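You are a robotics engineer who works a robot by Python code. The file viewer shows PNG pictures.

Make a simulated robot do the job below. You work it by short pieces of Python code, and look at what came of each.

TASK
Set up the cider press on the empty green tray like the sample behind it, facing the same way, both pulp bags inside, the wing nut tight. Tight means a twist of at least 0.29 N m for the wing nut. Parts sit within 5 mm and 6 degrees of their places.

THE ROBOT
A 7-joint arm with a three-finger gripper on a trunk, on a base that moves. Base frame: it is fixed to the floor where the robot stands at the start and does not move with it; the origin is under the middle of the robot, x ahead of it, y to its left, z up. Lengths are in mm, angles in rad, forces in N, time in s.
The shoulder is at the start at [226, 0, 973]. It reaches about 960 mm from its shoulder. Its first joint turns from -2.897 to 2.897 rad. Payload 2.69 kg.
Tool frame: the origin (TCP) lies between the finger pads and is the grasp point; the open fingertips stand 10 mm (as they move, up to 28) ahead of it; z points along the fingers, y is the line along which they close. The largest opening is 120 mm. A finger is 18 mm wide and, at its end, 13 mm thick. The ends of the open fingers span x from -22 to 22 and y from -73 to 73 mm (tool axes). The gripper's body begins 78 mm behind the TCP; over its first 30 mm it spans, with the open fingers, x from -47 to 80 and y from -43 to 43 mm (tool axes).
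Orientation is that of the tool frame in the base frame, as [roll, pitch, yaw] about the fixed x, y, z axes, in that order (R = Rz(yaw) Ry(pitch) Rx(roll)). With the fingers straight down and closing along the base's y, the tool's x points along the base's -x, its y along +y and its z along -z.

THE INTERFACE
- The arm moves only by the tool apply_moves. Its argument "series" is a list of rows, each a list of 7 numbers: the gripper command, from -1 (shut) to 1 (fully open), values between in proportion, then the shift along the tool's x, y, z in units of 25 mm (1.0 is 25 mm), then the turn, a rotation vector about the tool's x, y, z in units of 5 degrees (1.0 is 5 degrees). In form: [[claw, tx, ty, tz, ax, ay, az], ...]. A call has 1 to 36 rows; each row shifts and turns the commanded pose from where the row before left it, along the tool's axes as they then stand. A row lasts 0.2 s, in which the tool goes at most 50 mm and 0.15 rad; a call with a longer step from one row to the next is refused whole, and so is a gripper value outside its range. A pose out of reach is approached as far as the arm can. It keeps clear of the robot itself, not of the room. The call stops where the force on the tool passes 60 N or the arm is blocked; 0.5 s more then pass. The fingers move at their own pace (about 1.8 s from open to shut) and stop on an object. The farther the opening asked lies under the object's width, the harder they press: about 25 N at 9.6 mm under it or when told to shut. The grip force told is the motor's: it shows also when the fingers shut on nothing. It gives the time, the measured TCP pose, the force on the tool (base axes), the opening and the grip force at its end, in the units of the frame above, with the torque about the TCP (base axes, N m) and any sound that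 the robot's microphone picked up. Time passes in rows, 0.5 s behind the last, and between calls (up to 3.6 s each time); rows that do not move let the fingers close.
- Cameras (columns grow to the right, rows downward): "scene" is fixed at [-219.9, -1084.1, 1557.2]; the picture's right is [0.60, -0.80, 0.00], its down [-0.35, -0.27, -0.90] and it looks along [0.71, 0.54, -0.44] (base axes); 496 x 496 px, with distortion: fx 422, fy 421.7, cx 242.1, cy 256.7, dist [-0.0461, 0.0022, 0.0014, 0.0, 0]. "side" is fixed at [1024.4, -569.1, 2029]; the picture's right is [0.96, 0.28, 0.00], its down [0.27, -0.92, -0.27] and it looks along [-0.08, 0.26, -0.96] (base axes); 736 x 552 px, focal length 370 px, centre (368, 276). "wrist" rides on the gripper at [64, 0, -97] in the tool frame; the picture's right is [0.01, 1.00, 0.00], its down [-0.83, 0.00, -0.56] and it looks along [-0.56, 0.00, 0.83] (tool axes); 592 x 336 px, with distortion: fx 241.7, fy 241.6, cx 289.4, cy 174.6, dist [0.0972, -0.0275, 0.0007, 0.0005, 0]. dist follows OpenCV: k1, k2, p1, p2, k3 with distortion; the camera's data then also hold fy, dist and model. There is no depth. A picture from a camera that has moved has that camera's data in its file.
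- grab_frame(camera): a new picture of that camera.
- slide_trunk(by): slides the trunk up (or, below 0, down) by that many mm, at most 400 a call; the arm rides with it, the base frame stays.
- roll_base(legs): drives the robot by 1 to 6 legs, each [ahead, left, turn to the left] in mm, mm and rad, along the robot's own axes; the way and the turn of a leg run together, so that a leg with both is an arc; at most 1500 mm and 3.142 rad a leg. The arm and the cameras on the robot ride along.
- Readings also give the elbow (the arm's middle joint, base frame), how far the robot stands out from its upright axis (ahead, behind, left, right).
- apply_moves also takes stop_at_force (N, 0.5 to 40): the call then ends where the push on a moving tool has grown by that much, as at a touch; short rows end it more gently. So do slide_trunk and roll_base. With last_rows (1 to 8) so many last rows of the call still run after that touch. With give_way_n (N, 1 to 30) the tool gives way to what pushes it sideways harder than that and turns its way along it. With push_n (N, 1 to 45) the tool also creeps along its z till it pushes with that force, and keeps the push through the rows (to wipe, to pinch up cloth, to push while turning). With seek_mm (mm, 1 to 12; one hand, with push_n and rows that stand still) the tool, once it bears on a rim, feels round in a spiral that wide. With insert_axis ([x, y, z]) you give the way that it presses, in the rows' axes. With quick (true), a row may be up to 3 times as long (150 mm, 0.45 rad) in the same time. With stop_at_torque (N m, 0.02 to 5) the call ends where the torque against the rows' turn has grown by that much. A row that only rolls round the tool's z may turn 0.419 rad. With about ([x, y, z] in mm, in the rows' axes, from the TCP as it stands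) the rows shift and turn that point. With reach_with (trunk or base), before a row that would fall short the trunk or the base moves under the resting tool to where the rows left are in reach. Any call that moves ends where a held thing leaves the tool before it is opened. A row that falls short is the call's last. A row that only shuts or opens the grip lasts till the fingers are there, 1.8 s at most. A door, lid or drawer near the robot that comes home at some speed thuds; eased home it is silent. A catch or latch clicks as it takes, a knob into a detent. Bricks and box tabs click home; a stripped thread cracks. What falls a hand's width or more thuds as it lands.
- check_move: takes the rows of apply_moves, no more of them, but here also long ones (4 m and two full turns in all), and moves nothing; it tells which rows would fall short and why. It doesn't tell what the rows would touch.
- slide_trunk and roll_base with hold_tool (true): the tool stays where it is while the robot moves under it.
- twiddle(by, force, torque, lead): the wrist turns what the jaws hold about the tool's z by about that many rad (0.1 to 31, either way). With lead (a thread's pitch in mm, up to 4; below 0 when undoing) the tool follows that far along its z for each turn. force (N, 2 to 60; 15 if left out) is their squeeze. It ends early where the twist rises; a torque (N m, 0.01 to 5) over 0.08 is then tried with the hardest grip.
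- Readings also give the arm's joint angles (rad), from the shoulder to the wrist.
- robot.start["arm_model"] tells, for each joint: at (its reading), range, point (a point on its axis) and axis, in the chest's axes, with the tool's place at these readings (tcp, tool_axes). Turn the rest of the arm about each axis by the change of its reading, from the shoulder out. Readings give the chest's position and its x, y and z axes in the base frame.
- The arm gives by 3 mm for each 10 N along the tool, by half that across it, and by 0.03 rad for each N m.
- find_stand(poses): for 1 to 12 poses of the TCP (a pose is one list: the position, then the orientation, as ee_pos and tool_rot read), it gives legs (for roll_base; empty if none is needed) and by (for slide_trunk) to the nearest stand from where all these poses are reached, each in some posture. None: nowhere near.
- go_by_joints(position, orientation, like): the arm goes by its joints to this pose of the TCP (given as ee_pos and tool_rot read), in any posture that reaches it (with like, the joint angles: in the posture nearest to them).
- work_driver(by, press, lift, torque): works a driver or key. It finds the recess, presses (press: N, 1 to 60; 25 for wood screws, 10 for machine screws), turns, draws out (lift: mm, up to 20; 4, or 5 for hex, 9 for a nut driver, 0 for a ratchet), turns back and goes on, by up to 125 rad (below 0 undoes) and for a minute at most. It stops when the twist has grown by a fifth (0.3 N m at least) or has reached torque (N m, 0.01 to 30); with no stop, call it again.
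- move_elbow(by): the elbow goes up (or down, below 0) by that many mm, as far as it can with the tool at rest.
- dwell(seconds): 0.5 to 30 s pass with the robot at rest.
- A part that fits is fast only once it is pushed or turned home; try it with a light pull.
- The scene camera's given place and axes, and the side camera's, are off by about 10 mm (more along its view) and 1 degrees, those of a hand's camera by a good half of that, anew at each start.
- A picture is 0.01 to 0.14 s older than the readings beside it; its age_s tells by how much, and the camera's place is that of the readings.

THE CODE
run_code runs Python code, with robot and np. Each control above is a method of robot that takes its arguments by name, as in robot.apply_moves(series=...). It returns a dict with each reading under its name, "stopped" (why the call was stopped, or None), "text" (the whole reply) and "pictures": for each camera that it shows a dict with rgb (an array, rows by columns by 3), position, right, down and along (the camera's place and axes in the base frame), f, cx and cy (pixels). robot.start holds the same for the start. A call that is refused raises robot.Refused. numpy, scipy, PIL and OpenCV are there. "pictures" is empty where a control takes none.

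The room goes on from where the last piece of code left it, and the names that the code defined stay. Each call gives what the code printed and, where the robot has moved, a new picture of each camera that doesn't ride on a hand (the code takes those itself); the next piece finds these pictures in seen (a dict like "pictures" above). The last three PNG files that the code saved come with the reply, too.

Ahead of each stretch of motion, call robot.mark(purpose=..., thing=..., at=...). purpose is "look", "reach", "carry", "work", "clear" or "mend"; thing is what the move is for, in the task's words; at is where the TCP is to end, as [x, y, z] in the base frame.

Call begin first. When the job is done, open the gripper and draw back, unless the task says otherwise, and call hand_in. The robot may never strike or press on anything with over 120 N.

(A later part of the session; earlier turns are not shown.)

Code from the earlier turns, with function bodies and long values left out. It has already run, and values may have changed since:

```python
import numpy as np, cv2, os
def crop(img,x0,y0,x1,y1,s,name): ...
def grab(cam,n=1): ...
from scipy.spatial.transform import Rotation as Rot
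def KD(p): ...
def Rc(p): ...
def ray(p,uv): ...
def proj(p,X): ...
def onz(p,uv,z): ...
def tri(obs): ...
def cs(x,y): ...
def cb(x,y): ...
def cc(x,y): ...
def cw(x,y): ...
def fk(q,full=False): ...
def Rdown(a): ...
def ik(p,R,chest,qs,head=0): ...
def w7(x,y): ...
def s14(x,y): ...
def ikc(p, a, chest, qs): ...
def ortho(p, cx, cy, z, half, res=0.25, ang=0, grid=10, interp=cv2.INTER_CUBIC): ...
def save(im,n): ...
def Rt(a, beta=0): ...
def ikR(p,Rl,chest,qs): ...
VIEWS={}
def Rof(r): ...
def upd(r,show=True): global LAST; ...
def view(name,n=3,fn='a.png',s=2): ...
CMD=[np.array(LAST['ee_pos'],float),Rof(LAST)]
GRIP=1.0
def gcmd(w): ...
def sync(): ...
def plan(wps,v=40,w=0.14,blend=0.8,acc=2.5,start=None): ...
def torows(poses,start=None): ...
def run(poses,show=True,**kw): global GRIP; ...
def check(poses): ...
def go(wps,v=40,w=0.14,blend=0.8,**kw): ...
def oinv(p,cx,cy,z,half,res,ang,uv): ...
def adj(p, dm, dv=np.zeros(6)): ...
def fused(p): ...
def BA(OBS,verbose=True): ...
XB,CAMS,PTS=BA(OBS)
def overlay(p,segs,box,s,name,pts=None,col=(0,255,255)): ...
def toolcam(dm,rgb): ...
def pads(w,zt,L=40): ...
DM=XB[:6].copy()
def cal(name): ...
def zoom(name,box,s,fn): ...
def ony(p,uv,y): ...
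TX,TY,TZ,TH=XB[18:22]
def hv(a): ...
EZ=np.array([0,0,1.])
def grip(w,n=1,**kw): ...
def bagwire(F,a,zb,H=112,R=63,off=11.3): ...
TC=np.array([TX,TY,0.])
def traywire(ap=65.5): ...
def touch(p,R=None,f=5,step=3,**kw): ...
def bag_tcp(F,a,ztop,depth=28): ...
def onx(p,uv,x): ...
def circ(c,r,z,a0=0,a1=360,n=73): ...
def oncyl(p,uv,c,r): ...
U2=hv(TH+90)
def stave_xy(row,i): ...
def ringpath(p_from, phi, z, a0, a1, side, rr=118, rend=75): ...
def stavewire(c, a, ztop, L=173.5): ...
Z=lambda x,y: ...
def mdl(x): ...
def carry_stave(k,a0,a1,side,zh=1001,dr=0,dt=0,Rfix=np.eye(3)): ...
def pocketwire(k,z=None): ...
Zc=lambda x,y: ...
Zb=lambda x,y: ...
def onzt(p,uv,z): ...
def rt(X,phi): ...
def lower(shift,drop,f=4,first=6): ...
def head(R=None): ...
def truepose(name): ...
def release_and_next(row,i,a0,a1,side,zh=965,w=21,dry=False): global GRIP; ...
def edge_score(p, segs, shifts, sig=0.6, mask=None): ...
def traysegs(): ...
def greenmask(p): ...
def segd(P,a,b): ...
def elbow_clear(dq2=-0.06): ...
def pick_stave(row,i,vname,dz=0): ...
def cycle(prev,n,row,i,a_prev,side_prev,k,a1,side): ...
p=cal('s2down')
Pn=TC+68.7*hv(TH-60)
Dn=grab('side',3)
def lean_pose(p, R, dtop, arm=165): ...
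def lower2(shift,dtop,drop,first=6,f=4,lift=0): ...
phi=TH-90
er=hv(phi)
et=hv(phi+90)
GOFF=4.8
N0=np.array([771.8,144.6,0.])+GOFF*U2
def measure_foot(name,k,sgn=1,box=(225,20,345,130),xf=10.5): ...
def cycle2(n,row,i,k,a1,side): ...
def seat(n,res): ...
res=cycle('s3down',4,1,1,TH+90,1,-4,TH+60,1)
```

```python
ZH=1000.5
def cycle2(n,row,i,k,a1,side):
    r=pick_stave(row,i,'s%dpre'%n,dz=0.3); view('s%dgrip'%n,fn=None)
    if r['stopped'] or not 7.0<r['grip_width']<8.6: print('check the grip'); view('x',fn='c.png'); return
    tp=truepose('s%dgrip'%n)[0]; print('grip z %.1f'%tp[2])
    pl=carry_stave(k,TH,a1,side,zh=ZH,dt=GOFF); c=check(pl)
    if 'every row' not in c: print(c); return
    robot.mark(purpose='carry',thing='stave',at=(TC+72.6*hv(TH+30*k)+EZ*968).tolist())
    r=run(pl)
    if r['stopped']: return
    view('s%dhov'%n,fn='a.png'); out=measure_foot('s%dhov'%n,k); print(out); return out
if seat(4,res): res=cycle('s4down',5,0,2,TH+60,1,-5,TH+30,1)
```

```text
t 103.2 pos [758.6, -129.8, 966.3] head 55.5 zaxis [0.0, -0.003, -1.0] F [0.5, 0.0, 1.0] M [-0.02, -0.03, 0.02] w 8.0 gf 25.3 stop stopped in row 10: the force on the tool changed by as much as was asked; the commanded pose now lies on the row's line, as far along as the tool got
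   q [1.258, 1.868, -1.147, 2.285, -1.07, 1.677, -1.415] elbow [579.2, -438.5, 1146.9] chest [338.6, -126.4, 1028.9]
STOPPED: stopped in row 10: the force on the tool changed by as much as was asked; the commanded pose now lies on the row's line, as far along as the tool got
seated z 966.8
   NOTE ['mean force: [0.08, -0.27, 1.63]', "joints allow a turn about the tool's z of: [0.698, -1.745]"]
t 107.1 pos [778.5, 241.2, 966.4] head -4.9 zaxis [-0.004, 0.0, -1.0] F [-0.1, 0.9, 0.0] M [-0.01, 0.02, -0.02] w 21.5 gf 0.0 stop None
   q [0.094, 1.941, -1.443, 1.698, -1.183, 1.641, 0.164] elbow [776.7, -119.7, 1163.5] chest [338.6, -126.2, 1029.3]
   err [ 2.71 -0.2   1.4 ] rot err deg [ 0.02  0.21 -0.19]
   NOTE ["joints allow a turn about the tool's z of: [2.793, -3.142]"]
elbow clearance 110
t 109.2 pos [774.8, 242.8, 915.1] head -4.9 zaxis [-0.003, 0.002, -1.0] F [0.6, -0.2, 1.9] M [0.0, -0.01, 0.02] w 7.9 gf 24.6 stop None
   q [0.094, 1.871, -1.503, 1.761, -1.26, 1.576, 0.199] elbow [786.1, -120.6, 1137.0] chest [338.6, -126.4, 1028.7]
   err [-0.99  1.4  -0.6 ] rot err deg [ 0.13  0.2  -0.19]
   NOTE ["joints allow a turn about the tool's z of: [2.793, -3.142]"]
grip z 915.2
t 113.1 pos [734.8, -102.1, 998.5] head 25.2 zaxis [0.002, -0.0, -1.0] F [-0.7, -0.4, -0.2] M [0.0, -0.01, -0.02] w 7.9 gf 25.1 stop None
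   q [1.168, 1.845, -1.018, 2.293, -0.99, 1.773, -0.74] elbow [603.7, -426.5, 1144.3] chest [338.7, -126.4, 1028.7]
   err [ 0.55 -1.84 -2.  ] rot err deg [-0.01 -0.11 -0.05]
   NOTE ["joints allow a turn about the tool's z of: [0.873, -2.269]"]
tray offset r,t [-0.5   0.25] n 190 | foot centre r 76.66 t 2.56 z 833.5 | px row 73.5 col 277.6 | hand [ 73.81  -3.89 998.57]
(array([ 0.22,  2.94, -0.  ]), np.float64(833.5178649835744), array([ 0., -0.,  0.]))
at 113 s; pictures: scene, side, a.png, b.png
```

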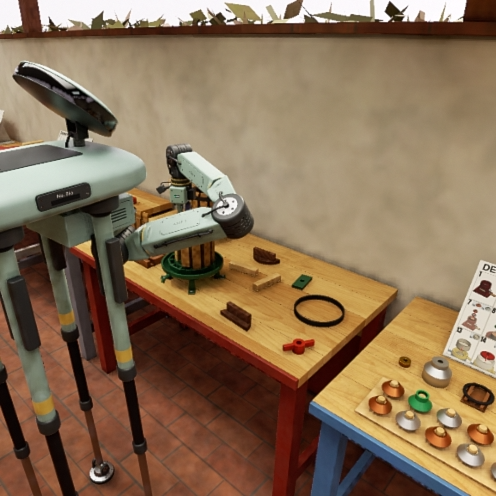

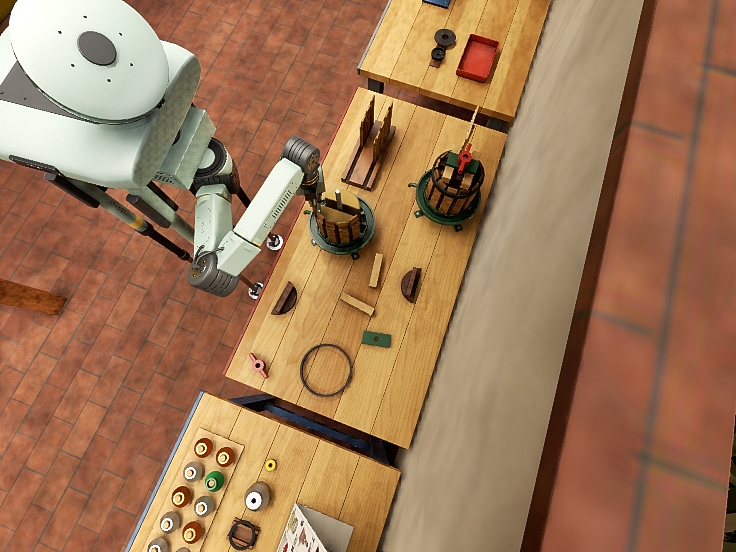

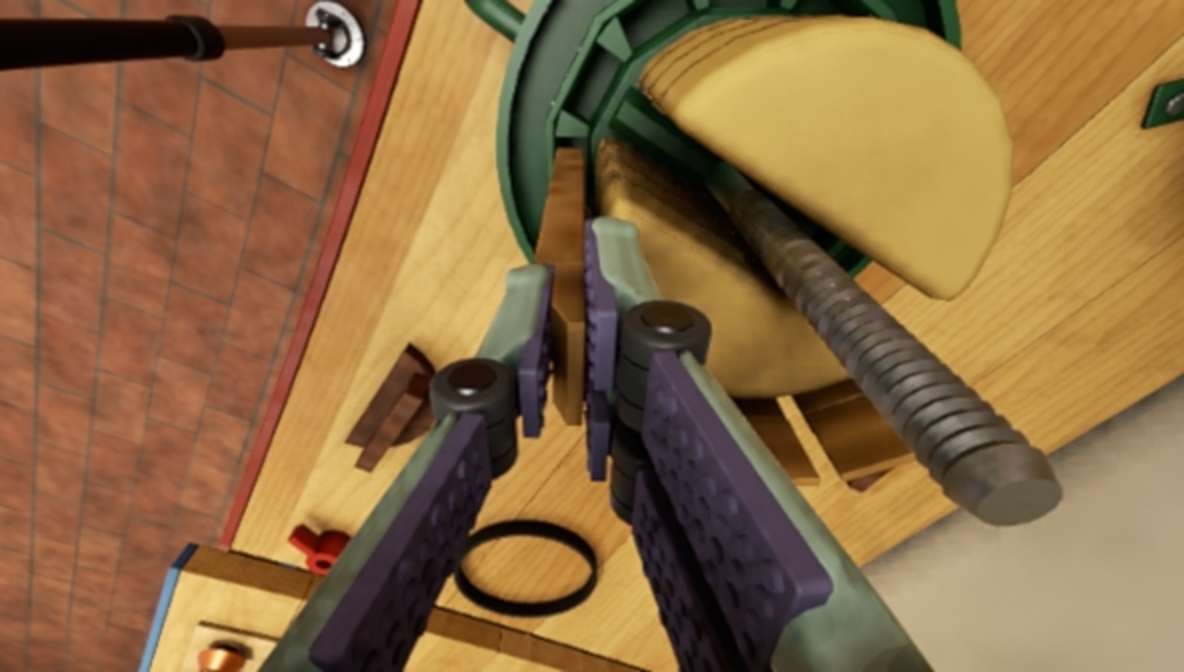

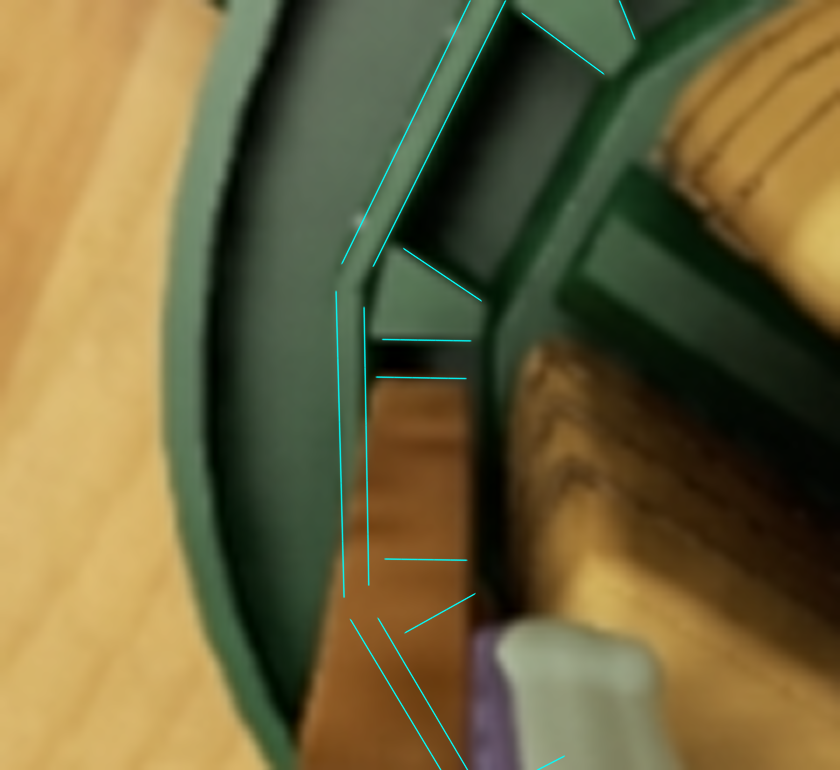

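```python
N0=N0-0.8*U2
if seat(5,res): res=cycle('s5down',6,1,2,TH+30,1,6,TH,1)
```

```text
t 115.8 pos [733.4, -98.5, 966.4] head 25.2 zaxis [0.003, -0.002, -1.0] F [0.8, -0.5, 0.7] M [-0.09, -0.05, 0.02] w 7.9 gf 24.7 stop stopped in row 10: the force on the tool changed by as much as was asked; the commanded pose now lies on the row's line, as far along as the tool got
   q [1.166, 1.824, -1.093, 2.347, -1.054, 1.714, -0.723] elbow [604.9, -426.6, 1133.9] chest [338.6, -126.4, 1029.2]
STOPPED: stopped in row 10: the force on the tool changed by as much as was asked; the commanded pose now lies on the row's line, as far along as the tool got
seated z 966.2
   NOTE ['mean force: [0.23, -0.44, 2.07]', "joints allow a turn about the tool's z of: [1.047, -2.443]"]
t 119.9 pos [846.0, 237.5, 968.6] head -4.7 zaxis [-0.004, -0.001, -1.0] F [1.0, 0.4, 0.5] M [-0.04, 0.03, -0.03] w 21.2 gf 0.0 stop None
   q [0.08, 1.915, -1.478, 1.508, -1.229, 1.679, -0.019] elbow [779.4, -111.5, 1155.5] chest [338.7, -126.3, 1029.4]
   err [0.51 2.67 3.6 ] rot err deg [-0.04  0.21 -0.02]
   NOTE ["joints allow a turn about the tool's z of: [3.142, -2.967]"]
elbow clearance 99
t 122.1 pos [845.1, 235.3, 914.3] head -4.7 zaxis [-0.002, -0.001, -1.0] F [0.3, 0.7, 1.1] M [0.01, 0.0, -0.01] w 8.3 gf 24.3 stop None
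   q [0.096, 1.852, -1.538, 1.578, -1.288, 1.6, 0.009] elbow [786.6, -123.5, 1129.6] chest [338.6, -126.4, 1029.4]
   err [-0.39  0.47 -1.4 ] rot err deg [-0.05  0.1  -0.02]
   NOTE ["joints allow a turn about the tool's z of: [3.142, -2.967]"]
grip z 915.0
t 125.6 pos [730.2, -62.5, 998.4] head -4.6 zaxis [-0.002, -0.001, -1.0] F [-0.4, -0.2, -1.3] M [0.02, 0.01, -0.03] w 8.3 gf 24.6 stop None
   q [1.016, 1.817, -1.014, 2.29, -1.005, 1.798, -0.072] elbow [645.4, -401.9, 1134.1] chest [338.7, -126.4, 1029.2]
   err [ 0.2   0.34 -2.1 ] rot err deg [-0.05  0.1   0.1 ]
   NOTE ["joints allow a turn about the tool's z of: [1.222, -2.967]"]
tray offset r,t [ 0.5  -0.25] n 184 | foot centre r 76.33 t 0.36 z 833.5 | px row 72.0 col 276.6 | hand [ 72.71  -4.84 998.47]
(array([ 1.16,  0.27, -0.  ]), np.float64(833.4623337031309), array([-0.,  0.,  0.]))
at 126 s; pictures: scene, side, a.png, b.png
```

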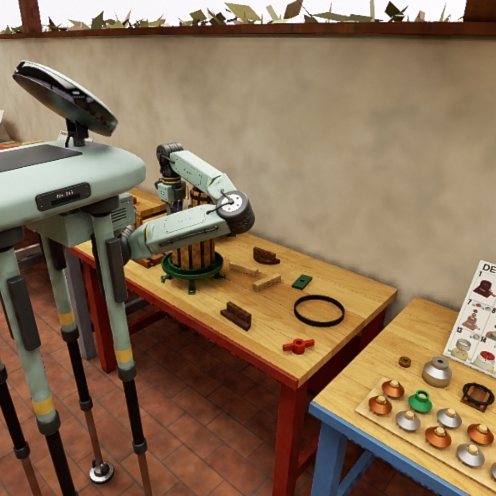

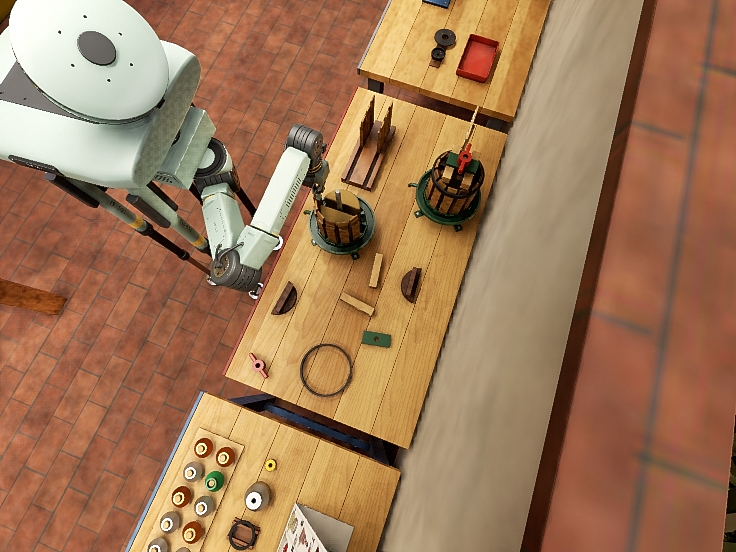

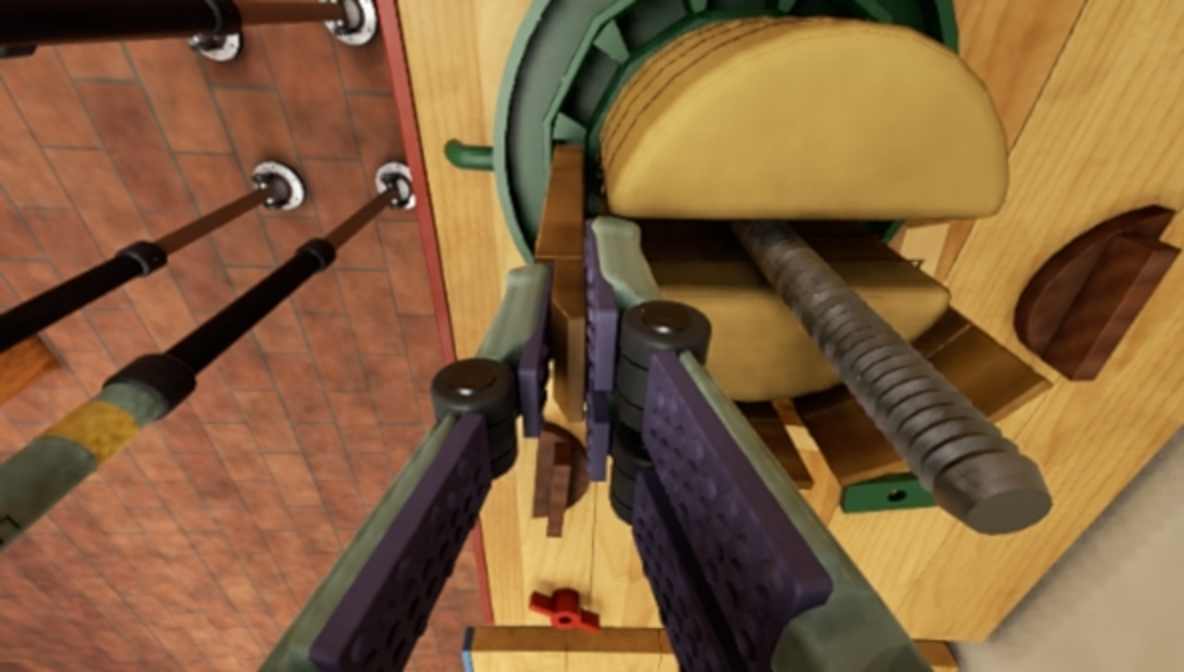

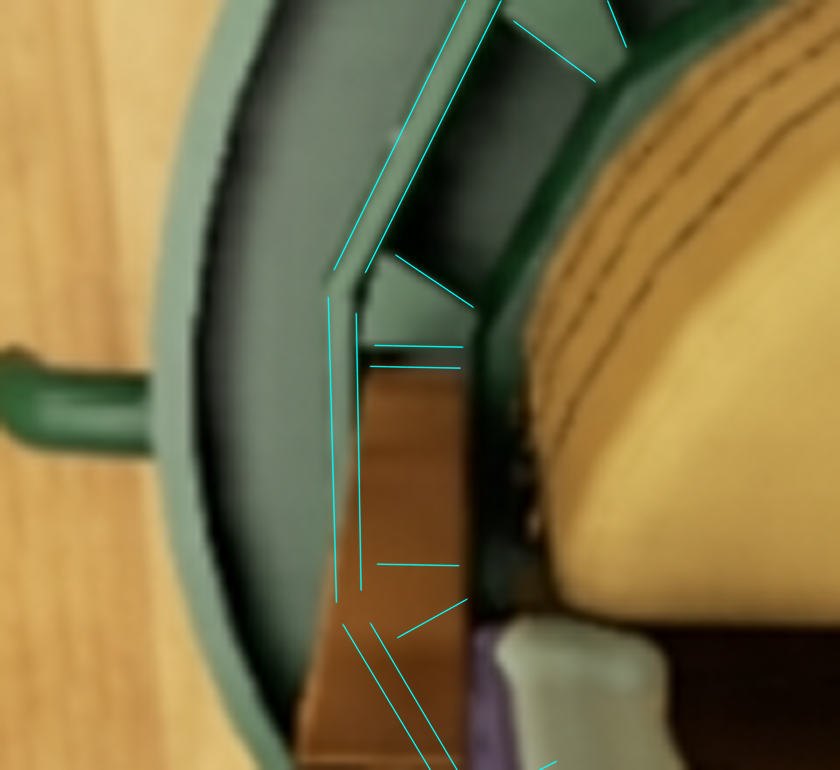

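```python
if seat(6,res): res=cycle('s6down',7,0,3,TH,1,5,TH-30,1)
```

```text
t 128.3 pos [731.0, -63.1, 967.6] head -4.7 zaxis [-0.0, 0.002, -1.0] F [-0.1, -0.6, 0.7] M [0.04, -0.01, -0.01] w 8.3 gf 25.2 stop stopped in row 10: the force on the tool changed by as much as was asked; the commanded pose now lies on the row's line, as far along as the tool got
   q [1.058, 1.841, -1.103, 2.339, -1.049, 1.698, -0.103] elbow [636.6, -409.2, 1139.6] chest [338.8, -124.8, 1028.2]
STOPPED: stopped in row 10: the force on the tool changed by as much as was asked; the commanded pose now lies on the row's line, as far along as the tool got
seated z 967.5
   NOTE ['mean force: [-0.12, 0.18, 1.71]', "joints allow a turn about the tool's z of: [1.222, -2.967]"]
t 132.2 pos [781.3, 287.4, 963.9] head -4.7 zaxis [-0.001, -0.002, -1.0] F [-0.3, -0.7, -0.8] M [-0.01, 0.0, 0.0] w 21.0 gf 0.1 stop None
   q [-0.049, 1.93, -1.489, 1.553, -1.21, 1.655, 0.15] elbow [770.9, -71.1, 1157.1] chest [338.9, -124.7, 1028.7]
   err [ 1.78  0.95 -1.1 ] rot err deg [-0.11  0.04  0.04]
   NOTE ["joints allow a turn about the tool's z of: [2.967, -3.142]"]
elbow clearance 99
t 134.2 pos [780.5, 286.0, 917.0] head -4.8 zaxis [0.001, -0.0, -1.0] F [0.8, 0.8, 0.0] M [0.0, -0.01, -0.01] w 8.2 gf 25.4 stop None
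   q [-0.037, 1.876, -1.545, 1.613, -1.265, 1.585, 0.175] elbow [779.4, -75.2, 1138.7] chest [338.9, -124.9, 1028.7]
   err [ 0.98 -0.45  1.3 ] rot err deg [-0.   -0.03 -0.07]
   NOTE ["joints allow a turn about the tool's z of: [2.967, -3.142]"]
grip z 916.8
t 137.7 pos [745.4, -28.6, 999.8] head -34.8 zaxis [-0.006, 0.002, -1.0] F [-0.1, -0.2, -0.3] M [-0.02, 0.0, 0.0] w 8.2 gf 24.9 stop None
   q [0.902, 1.852, -1.061, 2.217, -1.025, 1.778, 0.489] elbow [676.0, -372.6, 1141.3] chest [338.9, -124.8, 1028.4]
   err [ 0.38 -0.29 -0.7 ] rot err deg [ 0.09  0.33 -0.04]
   NOTE ["joints allow a turn about the tool's z of: [2.618, -3.491]"]
tray offset r,t [0.75 0.25] n 177 | foot centre r 76.25 t 1.04 z 834.7 | px row 72.4 col 275.7 | hand [ 71.45  -4.64 999.87]
(array([ 1.46,  0.26, -0.  ]), np.float64(834.7272787278558), array([-0.,  0.,  0.]))
at 138 s; pictures: scene, side, a.png, b.png
```

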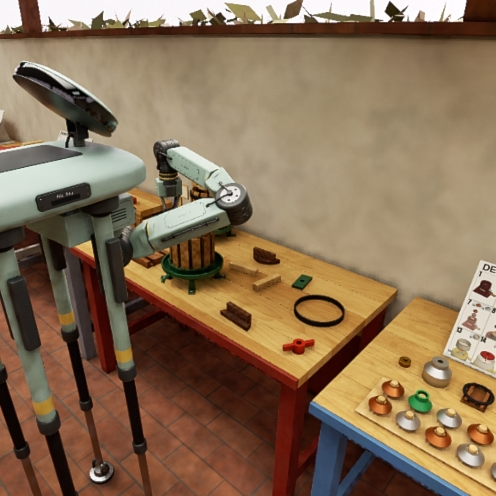

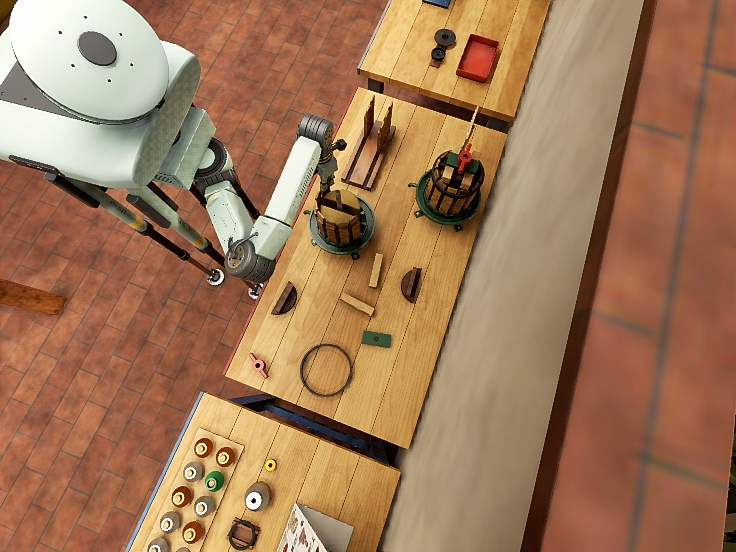

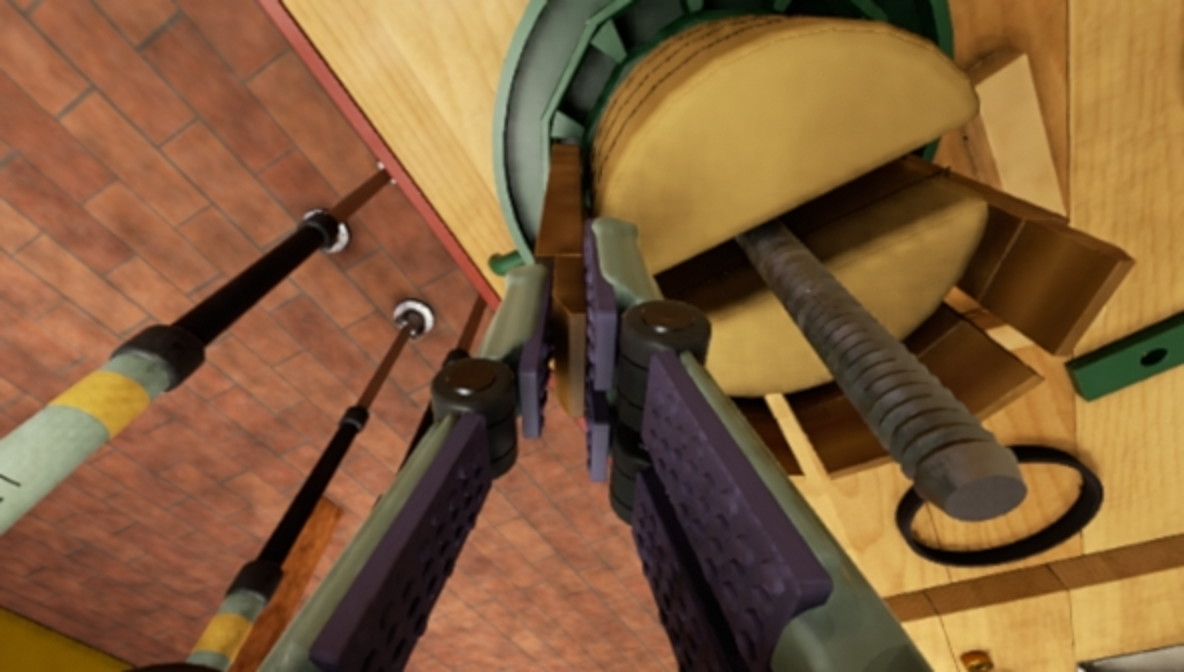

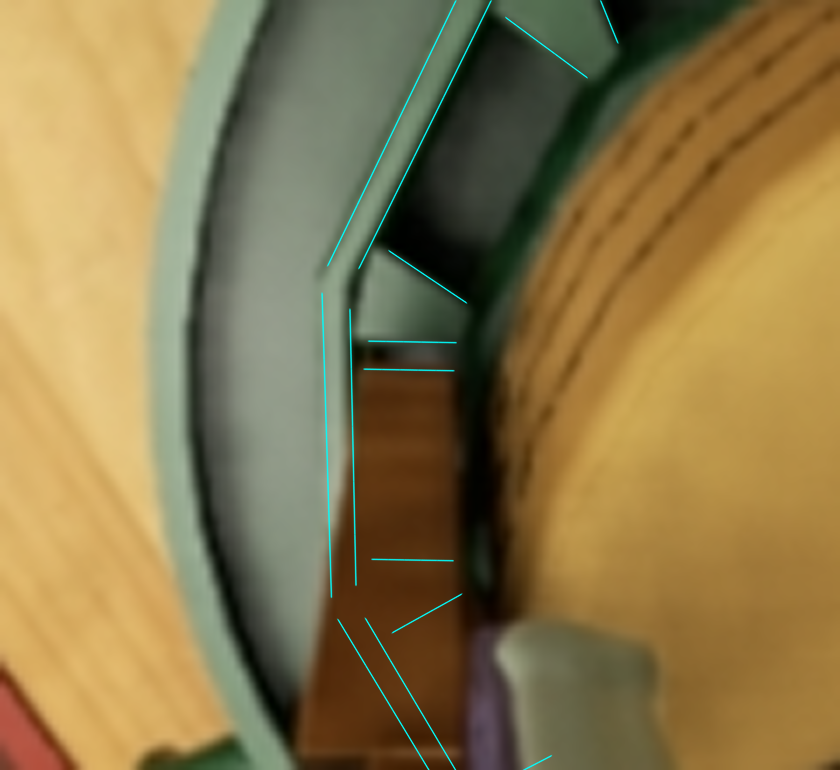

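```python
if seat(7,res): res=cycle('s7down',8,1,3,TH-30,1,4,TH-60,1)
```

```text
t 140.4 pos [747.3, -29.2, 969.7] head -34.8 zaxis [-0.004, 0.0, -1.0] F [0.9, -0.7, 0.1] M [0.03, 0.0, -0.01] w 8.2 gf 25.5 stop stopped in row 10: the force on the tool changed by as much as was asked; the commanded pose now lies on the row's line, as far along as the tool got
   q [0.908, 1.817, -1.129, 2.267, -1.089, 1.733, 0.499] elbow [676.6, -374.5, 1126.7] chest [338.8, -124.9, 1028.4]
STOPPED: stopped in row 10: the force on the tool changed by as much as was asked; the commanded pose now lies on the row's line, as far along as the tool got
seated z 969.4
   NOTE ['mean force: [0.31, -0.05, 0.23]', "joints allow a turn about the tool's z of: [2.618, -3.491]"]
t 144.2 pos [849.9, 281.6, 966.4] head -5.0 zaxis [-0.001, 0.0, -1.0] F [-0.5, 0.0, 0.3] M [-0.04, 0.01, 0.02] w 21.2 gf 0.0 stop None
   q [-0.061, 1.874, -1.478, 1.36, -1.288, 1.719, -0.021] elbow [776.8, -64.7, 1138.5] chest [338.8, -124.9, 1028.4]
   err [0.62 0.92 1.4 ] rot err deg [ 0.    0.03 -0.3 ]
   NOTE ["joints allow a turn about the tool's z of: [3.142, -2.967]"]
elbow clearance 80
elbow low, pausing
at 144 s; pictures: scene, side
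```

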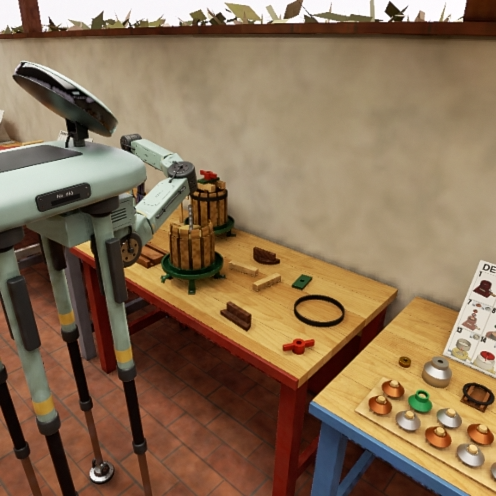

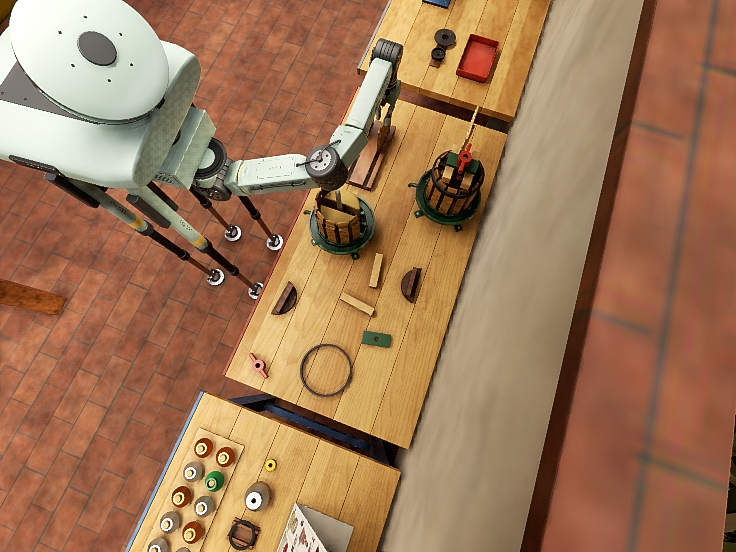

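```python
r=upd(robot.move_elbow(by=35)); view('s8pre',fn=None); print(elbow_clear(),truepose('s8pre')[0],CMD[0])
res=cycle2(8,1,3,4,TH-60,1)
```

```text
t 145.1 pos [850.0, 281.7, 966.3] head -5.0 zaxis [0.002, -0.0, -1.0] F [0.4, 0.3, -0.1] M [0.02, 0.03, 0.02] w 21.2 gf 0.1 stop None
   q [-0.058, 1.983, -1.611, 1.361, -1.159, 1.618, -0.058] elbow [766.0, -67.5, 1171.1] chest [338.9, -124.8, 1028.7]
113.64564849766103 [849.52 282.23 966.45] [849.28 280.68 965.  ]
t 147.2 pos [850.3, 281.3, 914.1] head -4.9 zaxis [-0.0, 0.004, -1.0] F [-0.3, 0.4, 2.2] M [0.04, -0.01, -0.02] w 7.9 gf 24.6 stop None
   q [-0.037, 1.883, -1.609, 1.431, -1.257, 1.574, -0.016] elbow [779.9, -72.9, 1137.4] chest [339.4, -125.5, 1028.3]
   err [ 1.02  0.62 -1.6 ] rot err deg [ 0.23  0.01 -0.13]
   NOTE ["joints allow a turn about the tool's z of: [3.142, -2.967]"]
grip z 914.6
t 150.6 pos [775.1, -6.2, 998.5] head -64.8 zaxis [-0.0, -0.002, -1.0] F [-0.6, -0.6, -0.8] M [0.0, 0.03, 0.0] w 7.9 gf 25.1 stop None
   q [0.853, 1.946, -1.162, 2.124, -1.035, 1.695, 0.949] elbow [678.2, -351.1, 1172.8] chest [338.2, -126.3, 1026.9]
   err [-0.2  -0.29 -2.  ] rot err deg [-0.11  0.01 -0.06]
   NOTE ["joints allow a turn about the tool's z of: [2.094, -4.014]"]
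tray offset r,t [1.25 0.75] n 178 | foot centre r 75.36 t 2.62 z 833.3 | px row 73.7 col 275.2 | hand [ 71.37  -3.87 998.36]
(array([ 2.44,  0.97, -0.  ]), np.float64(833.2708860615927), array([-0.,  0.,  0.]))
at 151 s; pictures: scene, side, a.png, b.png
```

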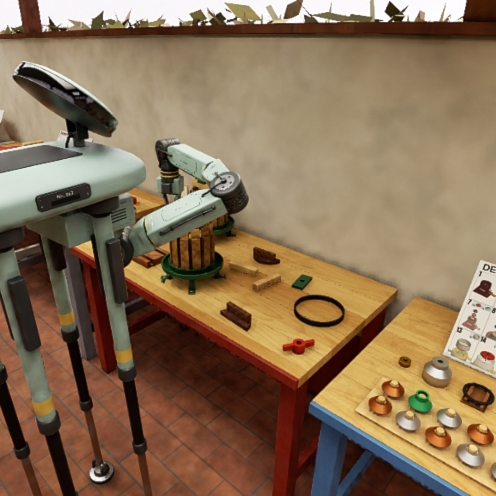

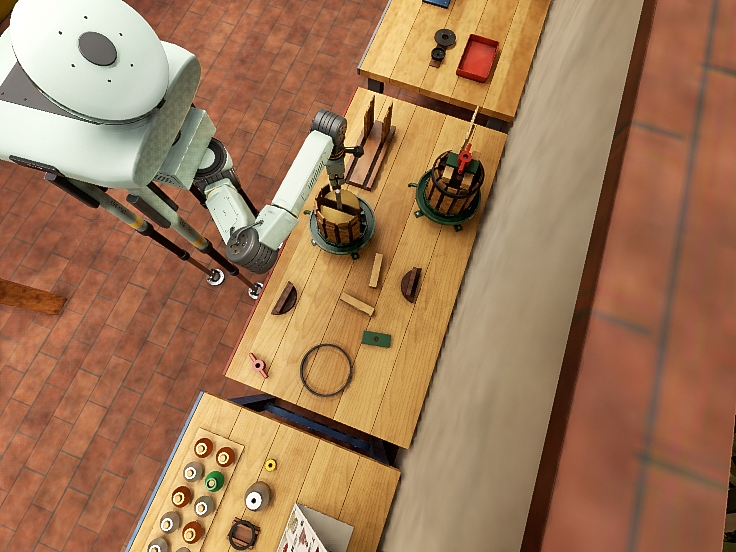

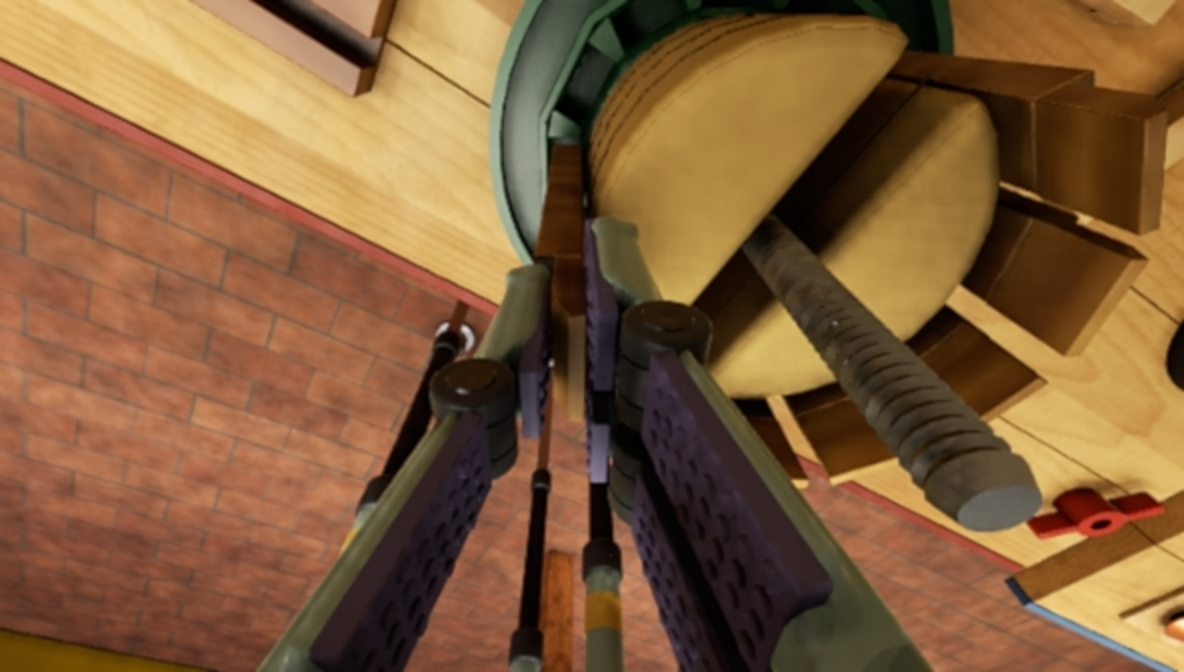

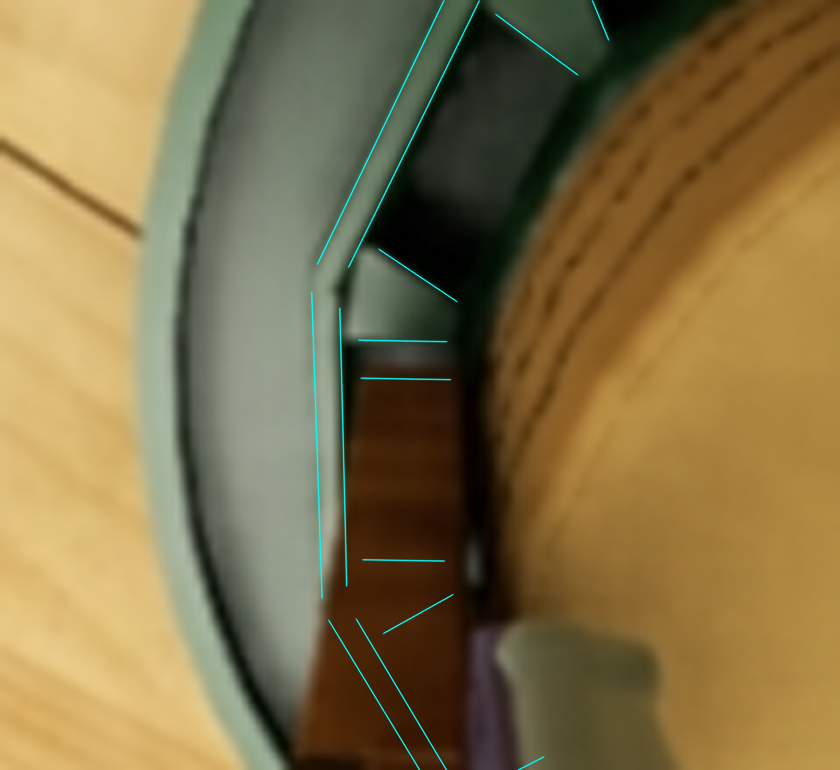

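```python
def chroma_row(name,c=284,r0=71):
    im=VIEWS[name]['rgb'].astype(np.float32); a=im[r0-8:r0+9,c-2:c+3].mean(1)
    return a
for nm in ['s4hov','s5hov','s6hov','s7hov','s8hov']:
    a=chroma_row(nm); print(nm); print('  R-G',np.round(a[:,0]-a[:,1]).astype(int).tolist()); print('  R-B',np.round(a[:,0]-a[:,2]).astype(int).tolist()); print('  R  ',np.round(a[:,0]).astype(int).tolist())
```

```text
s4hov
  R-G [-26, -26, -25, -26, -24, -18, -4, 13, 28, 35, 39, 41, 43, 44, 45, 45, 46]
  R-B [1, 1, 1, 0, 1, 5, 18, 39, 59, 72, 80, 85, 90, 91, 93, 95, 97]
  R   [67, 66, 64, 61, 62, 60, 36, 49, 85, 95, 99, 113, 124, 118, 112, 118, 128]
s5hov
  R-G [-27, -27, -25, -25, -22, -16, -10, -5, -2, 3, 14, 26, 34, 39, 40, 41, 42]
  R-B [2, 2, 2, 2, 2, 1, 1, 1, 3, 9, 33, 56, 72, 80, 82, 83, 85]
  R   [84, 82, 81, 82, 80, 41, 6, 5, 8, 11, 38, 83, 108, 112, 110, 108, 114]
s6hov
  R-G [-22, -22, -22, -21, -21, -20, -16, -8, 2, 16, 28, 35, 38, 39, 41, 42, 42]
  R-B [4, 3, 2, 3, 3, 2, 2, 6, 17, 36, 56, 68, 74, 76, 79, 81, 81]
  R   [95, 91, 86, 83, 80, 71, 52, 37, 46, 66, 86, 91, 93, 99, 105, 106, 105]
s7hov
  R-G [-18, -17, -18, -17, -16, -12, -7, -1, 8, 19, 29, 35, 36, 36, 36, 37, 37]
  R-B [3, 4, 3, 3, 3, 3, 4, 8, 19, 37, 55, 65, 68, 68, 69, 69, 71]
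  R   [82, 78, 73, 69, 64, 58, 58, 64, 69, 67, 75, 86, 86, 81, 82, 86, 89]
s8hov
  R-G [-16, -15, -15, -14, -13, -10, -6, -3, 2, 10, 18, 24, 26, 27, 28, 29, 30]
  R-B [3, 4, 3, 3, 2, 3, 4, 6, 11, 21, 33, 42, 46, 47, 48, 49, 51]
  R   [56, 54, 48, 43, 40, 41, 55, 61, 63, 52, 43, 49, 52, 51, 52, 55, 57]
at 151 s; pictures: none, as the robot has not moved
```

```python
def measure_foot(name,k,sgn=1,box=(225,20,345,130),xf=10.5):
    p=cal(name); phi=TH+30*k; er=hv(phi); et=hv(phi+90)
    gr=np.arange(-2.5,2.51,0.25); sh=[a*er+b*et for a in gr for b in gr]
    sc,n=edge_score(p,traysegs(),sh,mask=greenmask(p)); off=sh[int(np.argmax(sc))]
    q=dict(p); q['position']=p['position']-off
    im=p['rgb'].astype(np.float32); ch=im[...,0]-im[...,2]
    tcam=toolcam(DM,None); u=proj(tcam,[xf,-3.5*sgn,165.]); c=int(round(u[0])); r0=int(round(u[1]))
    col=ch[r0-9:r0+10,c-2:c+3].mean(1); j=int(np.argmax(col>0.5*col[-5:].mean())); half=0.5*(col[min(j+3,18)]+col[max(j-4,0)])
    j=int(np.argmax(col>half)); row=r0-9+j-1+(half-col[j-1])/(col[j]-col[j-1])+0.2
    rr=int(round(row))+4; lch=ch[rr-1:rr+2,c-14:c+15].mean(0); step=-sgn; i=14; h=0.5*(lch[12:17].mean()+2)
    while lch[i+step]>h and 1<i<27: i+=step
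    co=c-14+i+step*(lch[i]-h)/(lch[i]-lch[i+step])
    zf=q['position'][2]-97.6-165
    e=rt(onz(q,[c,row],zf),phi); dz=(rr-row)/(proj(tcam,[xf,-3.5*sgn,155.])[1]-u[1])*10
    ro=rt(onz(q,[co,rr],zf+dz),phi)[0]; rc=ro-6.65; tcn=e[1]+sgn*14.9
    hand=rt(truepose(name)[0]-0.5*off,phi)
    print('tray offset r,t',np.round([off@er,off@et],2),'n',n,'| foot centre r %.2f t %.2f z %.1f'%(rc,tcn,zf),'| px row %.1f col %.1f'%(row,co),'| hand',hand)
    foot=[[TC+r*er+e[1]*et+EZ*zf for r in (rc-6.5,rc+6.5)]]
    overlay(q,[[a,b] for a,b,_ in traysegs()]+foot,box,7,'b.png')
    hr,ht=hand[0]+75.2-rc,hand[1]-tcn
    return (75.2-rc)*er-tcn*et,zf,min(0,72.6-hr)*er+min(0,-4.3-ht)*et
measure_foot('s6hov',6); res=measure_foot('s8hov',4); print(res)
if seat(8,res): res=cycle('s8down',9,0,4,TH-60,1,3,TH-90,-1)
```

```text
tray offset r,t [ 0.5  -0.25] n 184 | foot centre r 76.95 t 0.71 z 833.5 | px row 72.4 col 275.8 | hand [ 72.71  -4.84 998.47]
tray offset r,t [1.25 0.75] n 178 | foot centre r 75.12 t 1.57 z 833.3 | px row 72.5 col 275.2 | hand [ 71.37  -3.87 998.36]
(array([1.39, 0.74, 0.  ]), np.float64(833.2708860615927), array([-0.,  0.,  0.]))
t 153.4 pos [775.9, -6.6, 966.9] head -64.8 zaxis [0.004, 0.003, -1.0] F [-0.6, -0.6, 0.3] M [-0.02, 0.09, 0.0] w 7.9 gf 24.7 stop stopped in row 10: the force on the tool changed by as much as was asked; the commanded pose now lies on the row's line, as far along as the tool got
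   q [0.855, 1.916, -1.223, 2.173, -1.093, 1.642, 0.963] elbow [688.2, -355.0, 1162.9] chest [338.1, -126.3, 1026.8]
STOPPED: stopped in row 10: the force on the tool changed by as much as was asked; the commanded pose now lies on the row's line, as far along as the tool got
seated z 966.8
   NOTE ['mean force: [0.11, 0.13, 1.65]', "joints allow a turn about the tool's z of: [2.094, -4.014]"]
t 157.7 pos [783.3, 333.6, 965.9] head -4.7 zaxis [-0.005, -0.002, -1.0] F [0.3, 0.4, -0.9] M [0.01, 0.0, -0.01] w 20.9 gf 0.1 stop None
   q [-0.192, 1.894, -1.496, 1.381, -1.262, 1.702, 0.122] elbow [765.5, -23.4, 1145.4] chest [338.2, -126.2, 1026.9]
   err [-0.01  1.31  0.9 ] rot err deg [-0.09  0.27  0.04]
   NOTE ["joints allow a turn about the tool's z of: [2.967, -3.142]"]
elbow clearance 100
t 159.9 pos [784.8, 332.6, 914.5] head -4.7 zaxis [-0.007, 0.001, -1.0] F [-1.1, -0.8, 2.3] M [-0.03, 0.06, 0.01] w 8.1 gf 24.6 stop None
   q [-0.175, 1.831, -1.545, 1.438, -1.311, 1.628, 0.141] elbow [771.3, -28.9, 1119.8] chest [338.1, -126.3, 1026.9]
   err [ 1.49  0.31 -1.2 ] rot err deg [0.03 0.38 0.04]
   NOTE ["joints allow a turn about the tool's z of: [2.967, -3.142]"]
grip z 914.9
t 163.8 pos [814.6, -2.3, 1001.4] head -94.5 zaxis [-0.001, -0.003, -1.0] F [-0.6, 0.8, -0.9] M [-0.01, 0.01, 0.03] w 8.1 gf 24.6 stop None
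   q [0.81, 1.974, -1.234, 2.005, -1.063, 1.684, 1.379] elbow [691.7, -334.3, 1179.3] chest [338.2, -126.2, 1026.9]
   err [ 1.88 -0.65  0.9 ] rot err deg [-0.14  0.07  0.26]
   NOTE ["joints allow a turn about the tool's z of: [1.745, -4.538]"]
tray offset r,t [1.25 0.75] n 175 | foot centre r 76.02 t -1.04 z 836.3 | px row 72.9 col 274.4 | hand [  71.57   -6.71 1001.36]
(array([-1.1 , -0.73,  0.  ]), np.float64(836.3228039901763), array([0., 0., 0.]))
at 164 s; pictures: scene, side, a.png, b.png
```

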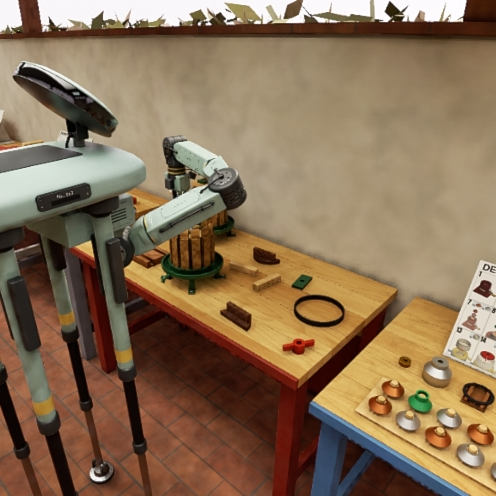

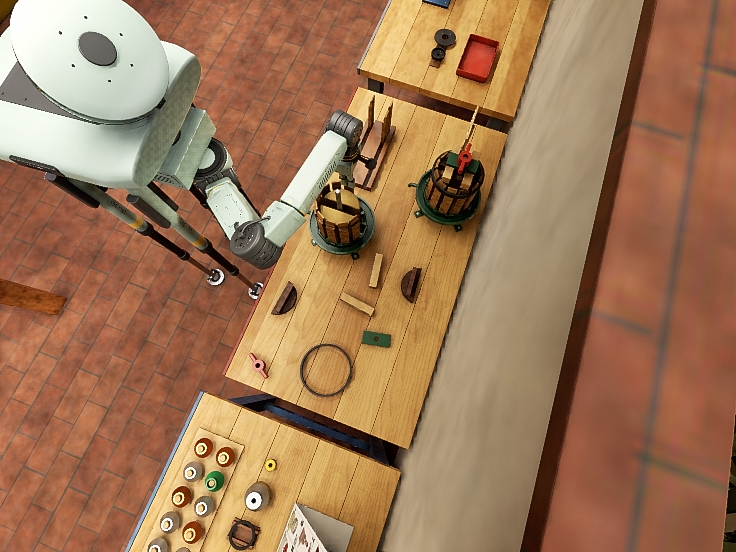

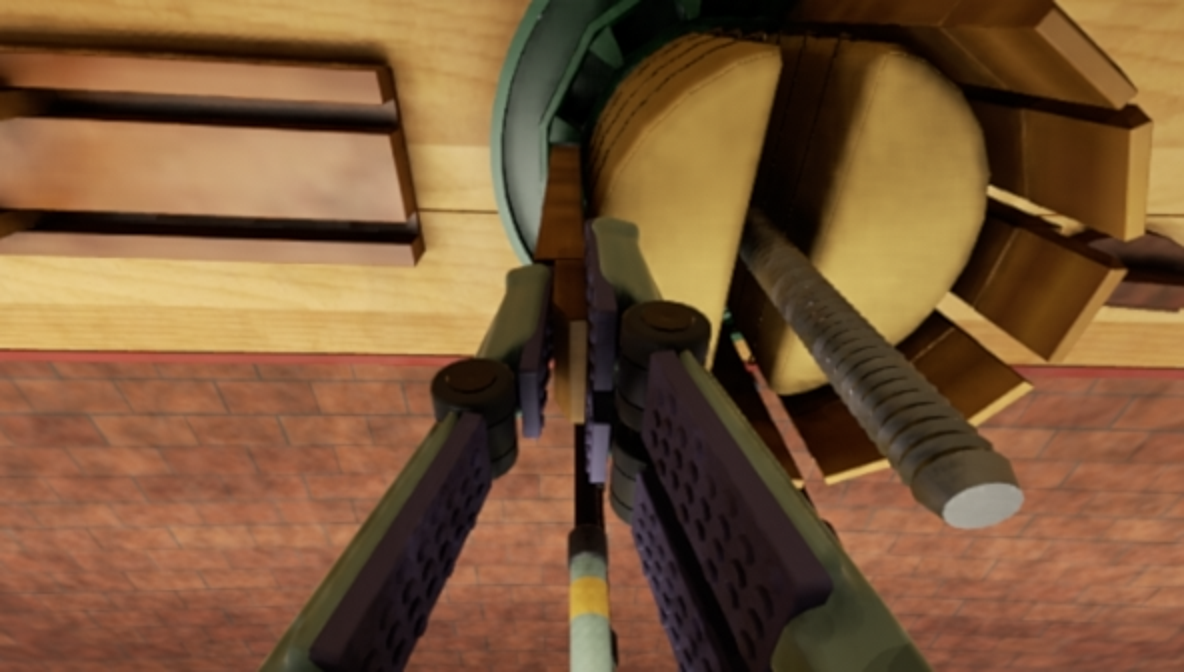

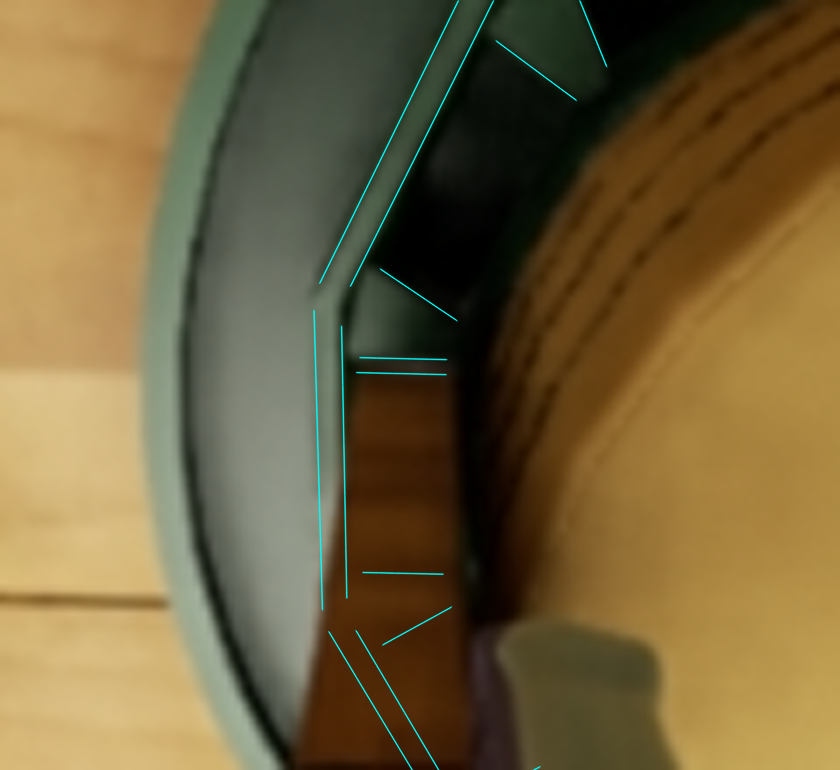

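```python
if seat(9,res): res=cycle('s9down',10,1,4,TH-90,1,2,TH-120,-1)
```

```text
t 166.4 pos [814.2, -0.7, 966.6] head -94.5 zaxis [0.001, -0.003, -1.0] F [-0.1, 0.1, -0.3] M [0.02, -0.03, 0.0] w 8.1 gf 25.1 stop stopped in row 10: the force on the tool changed by as much as was asked; the commanded pose now lies on the row's line, as far along as the tool got
   q [0.81, 1.943, -1.292, 2.059, -1.115, 1.63, 1.398] elbow [692.8, -340.6, 1169.1] chest [338.1, -126.3, 1026.8]
STOPPED: stopped in row 10: the force on the tool changed by as much as was asked; the commanded pose now lies on the row's line, as far along as the tool got
seated z 966.8
   NOTE ['mean force: [0.16, -0.05, 1.62]', "joints allow a turn about the tool's z of: [1.571, -4.538]"]
t 172.9 pos [854.8, 326.2, 964.1] head -5.1 zaxis [-0.004, 0.0, -1.0] F [0.0, -0.6, 0.1] M [0.0, -0.05, 0.01] w 21.2 gf 0.1 stop None
   q [-0.199, 1.885, -1.545, 1.185, -1.285, 1.71, -0.066] elbow [761.2, -21.3, 1139.8] chest [339.7, -126.3, 1028.6]
   err [ 1.73 -0.32 -0.9 ] rot err deg [ 0.02  0.21 -0.42]
   NOTE ["joints allow a turn about the tool's z of: [3.142, -2.967]"]
elbow clearance 98
t 175.0 pos [854.9, 325.5, 915.3] head -5.2 zaxis [-0.001, 0.001, -1.0] F [0.7, -0.6, 1.0] M [-0.01, -0.02, 0.0] w 7.7 gf 24.3 stop None
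   q [-0.18, 1.824, -1.583, 1.25, -1.325, 1.639, -0.038] elbow [774.2, -24.2, 1119.1] chest [339.7, -126.3, 1028.6]
   err [ 1.83 -1.02 -0.4 ] rot err deg [ 0.06  0.09 -0.47]
   NOTE ["joints allow a turn about the tool's z of: [3.142, -2.967]"]
grip z 915.4
t 179.8 pos [845.1, -17.0, 1002.7] head -124.9 zaxis [-0.005, 0.003, -1.0] F [0.0, 1.5, -0.2] M [0.06, -0.04, 0.01] w 7.7 gf 25.0 stop None
   q [0.806, 1.943, -1.253, 1.922, -1.101, 1.719, 1.827] elbow [696.1, -337.7, 1165.5] chest [339.3, -125.3, 1027.3]
   err [-2.16 -0.32  2.2 ] rot err deg [ 0.17  0.3  -0.16]
   NOTE ["joints allow a turn about the tool's z of: [1.222, -4.887]"]
tray offset r,t [0.75 0.5 ] n 186 | foot centre r 73.03 t 1.14 z 836.8 | px row 70.3 col 276.1 | hand [  69.76   -3.37 1002.27]
(array([2.17, 1.13, 0.  ]), np.float64(836.8166183743286), array([0., 0., 0.]))
at 180 s; pictures: scene, side, a.png, b.png
```

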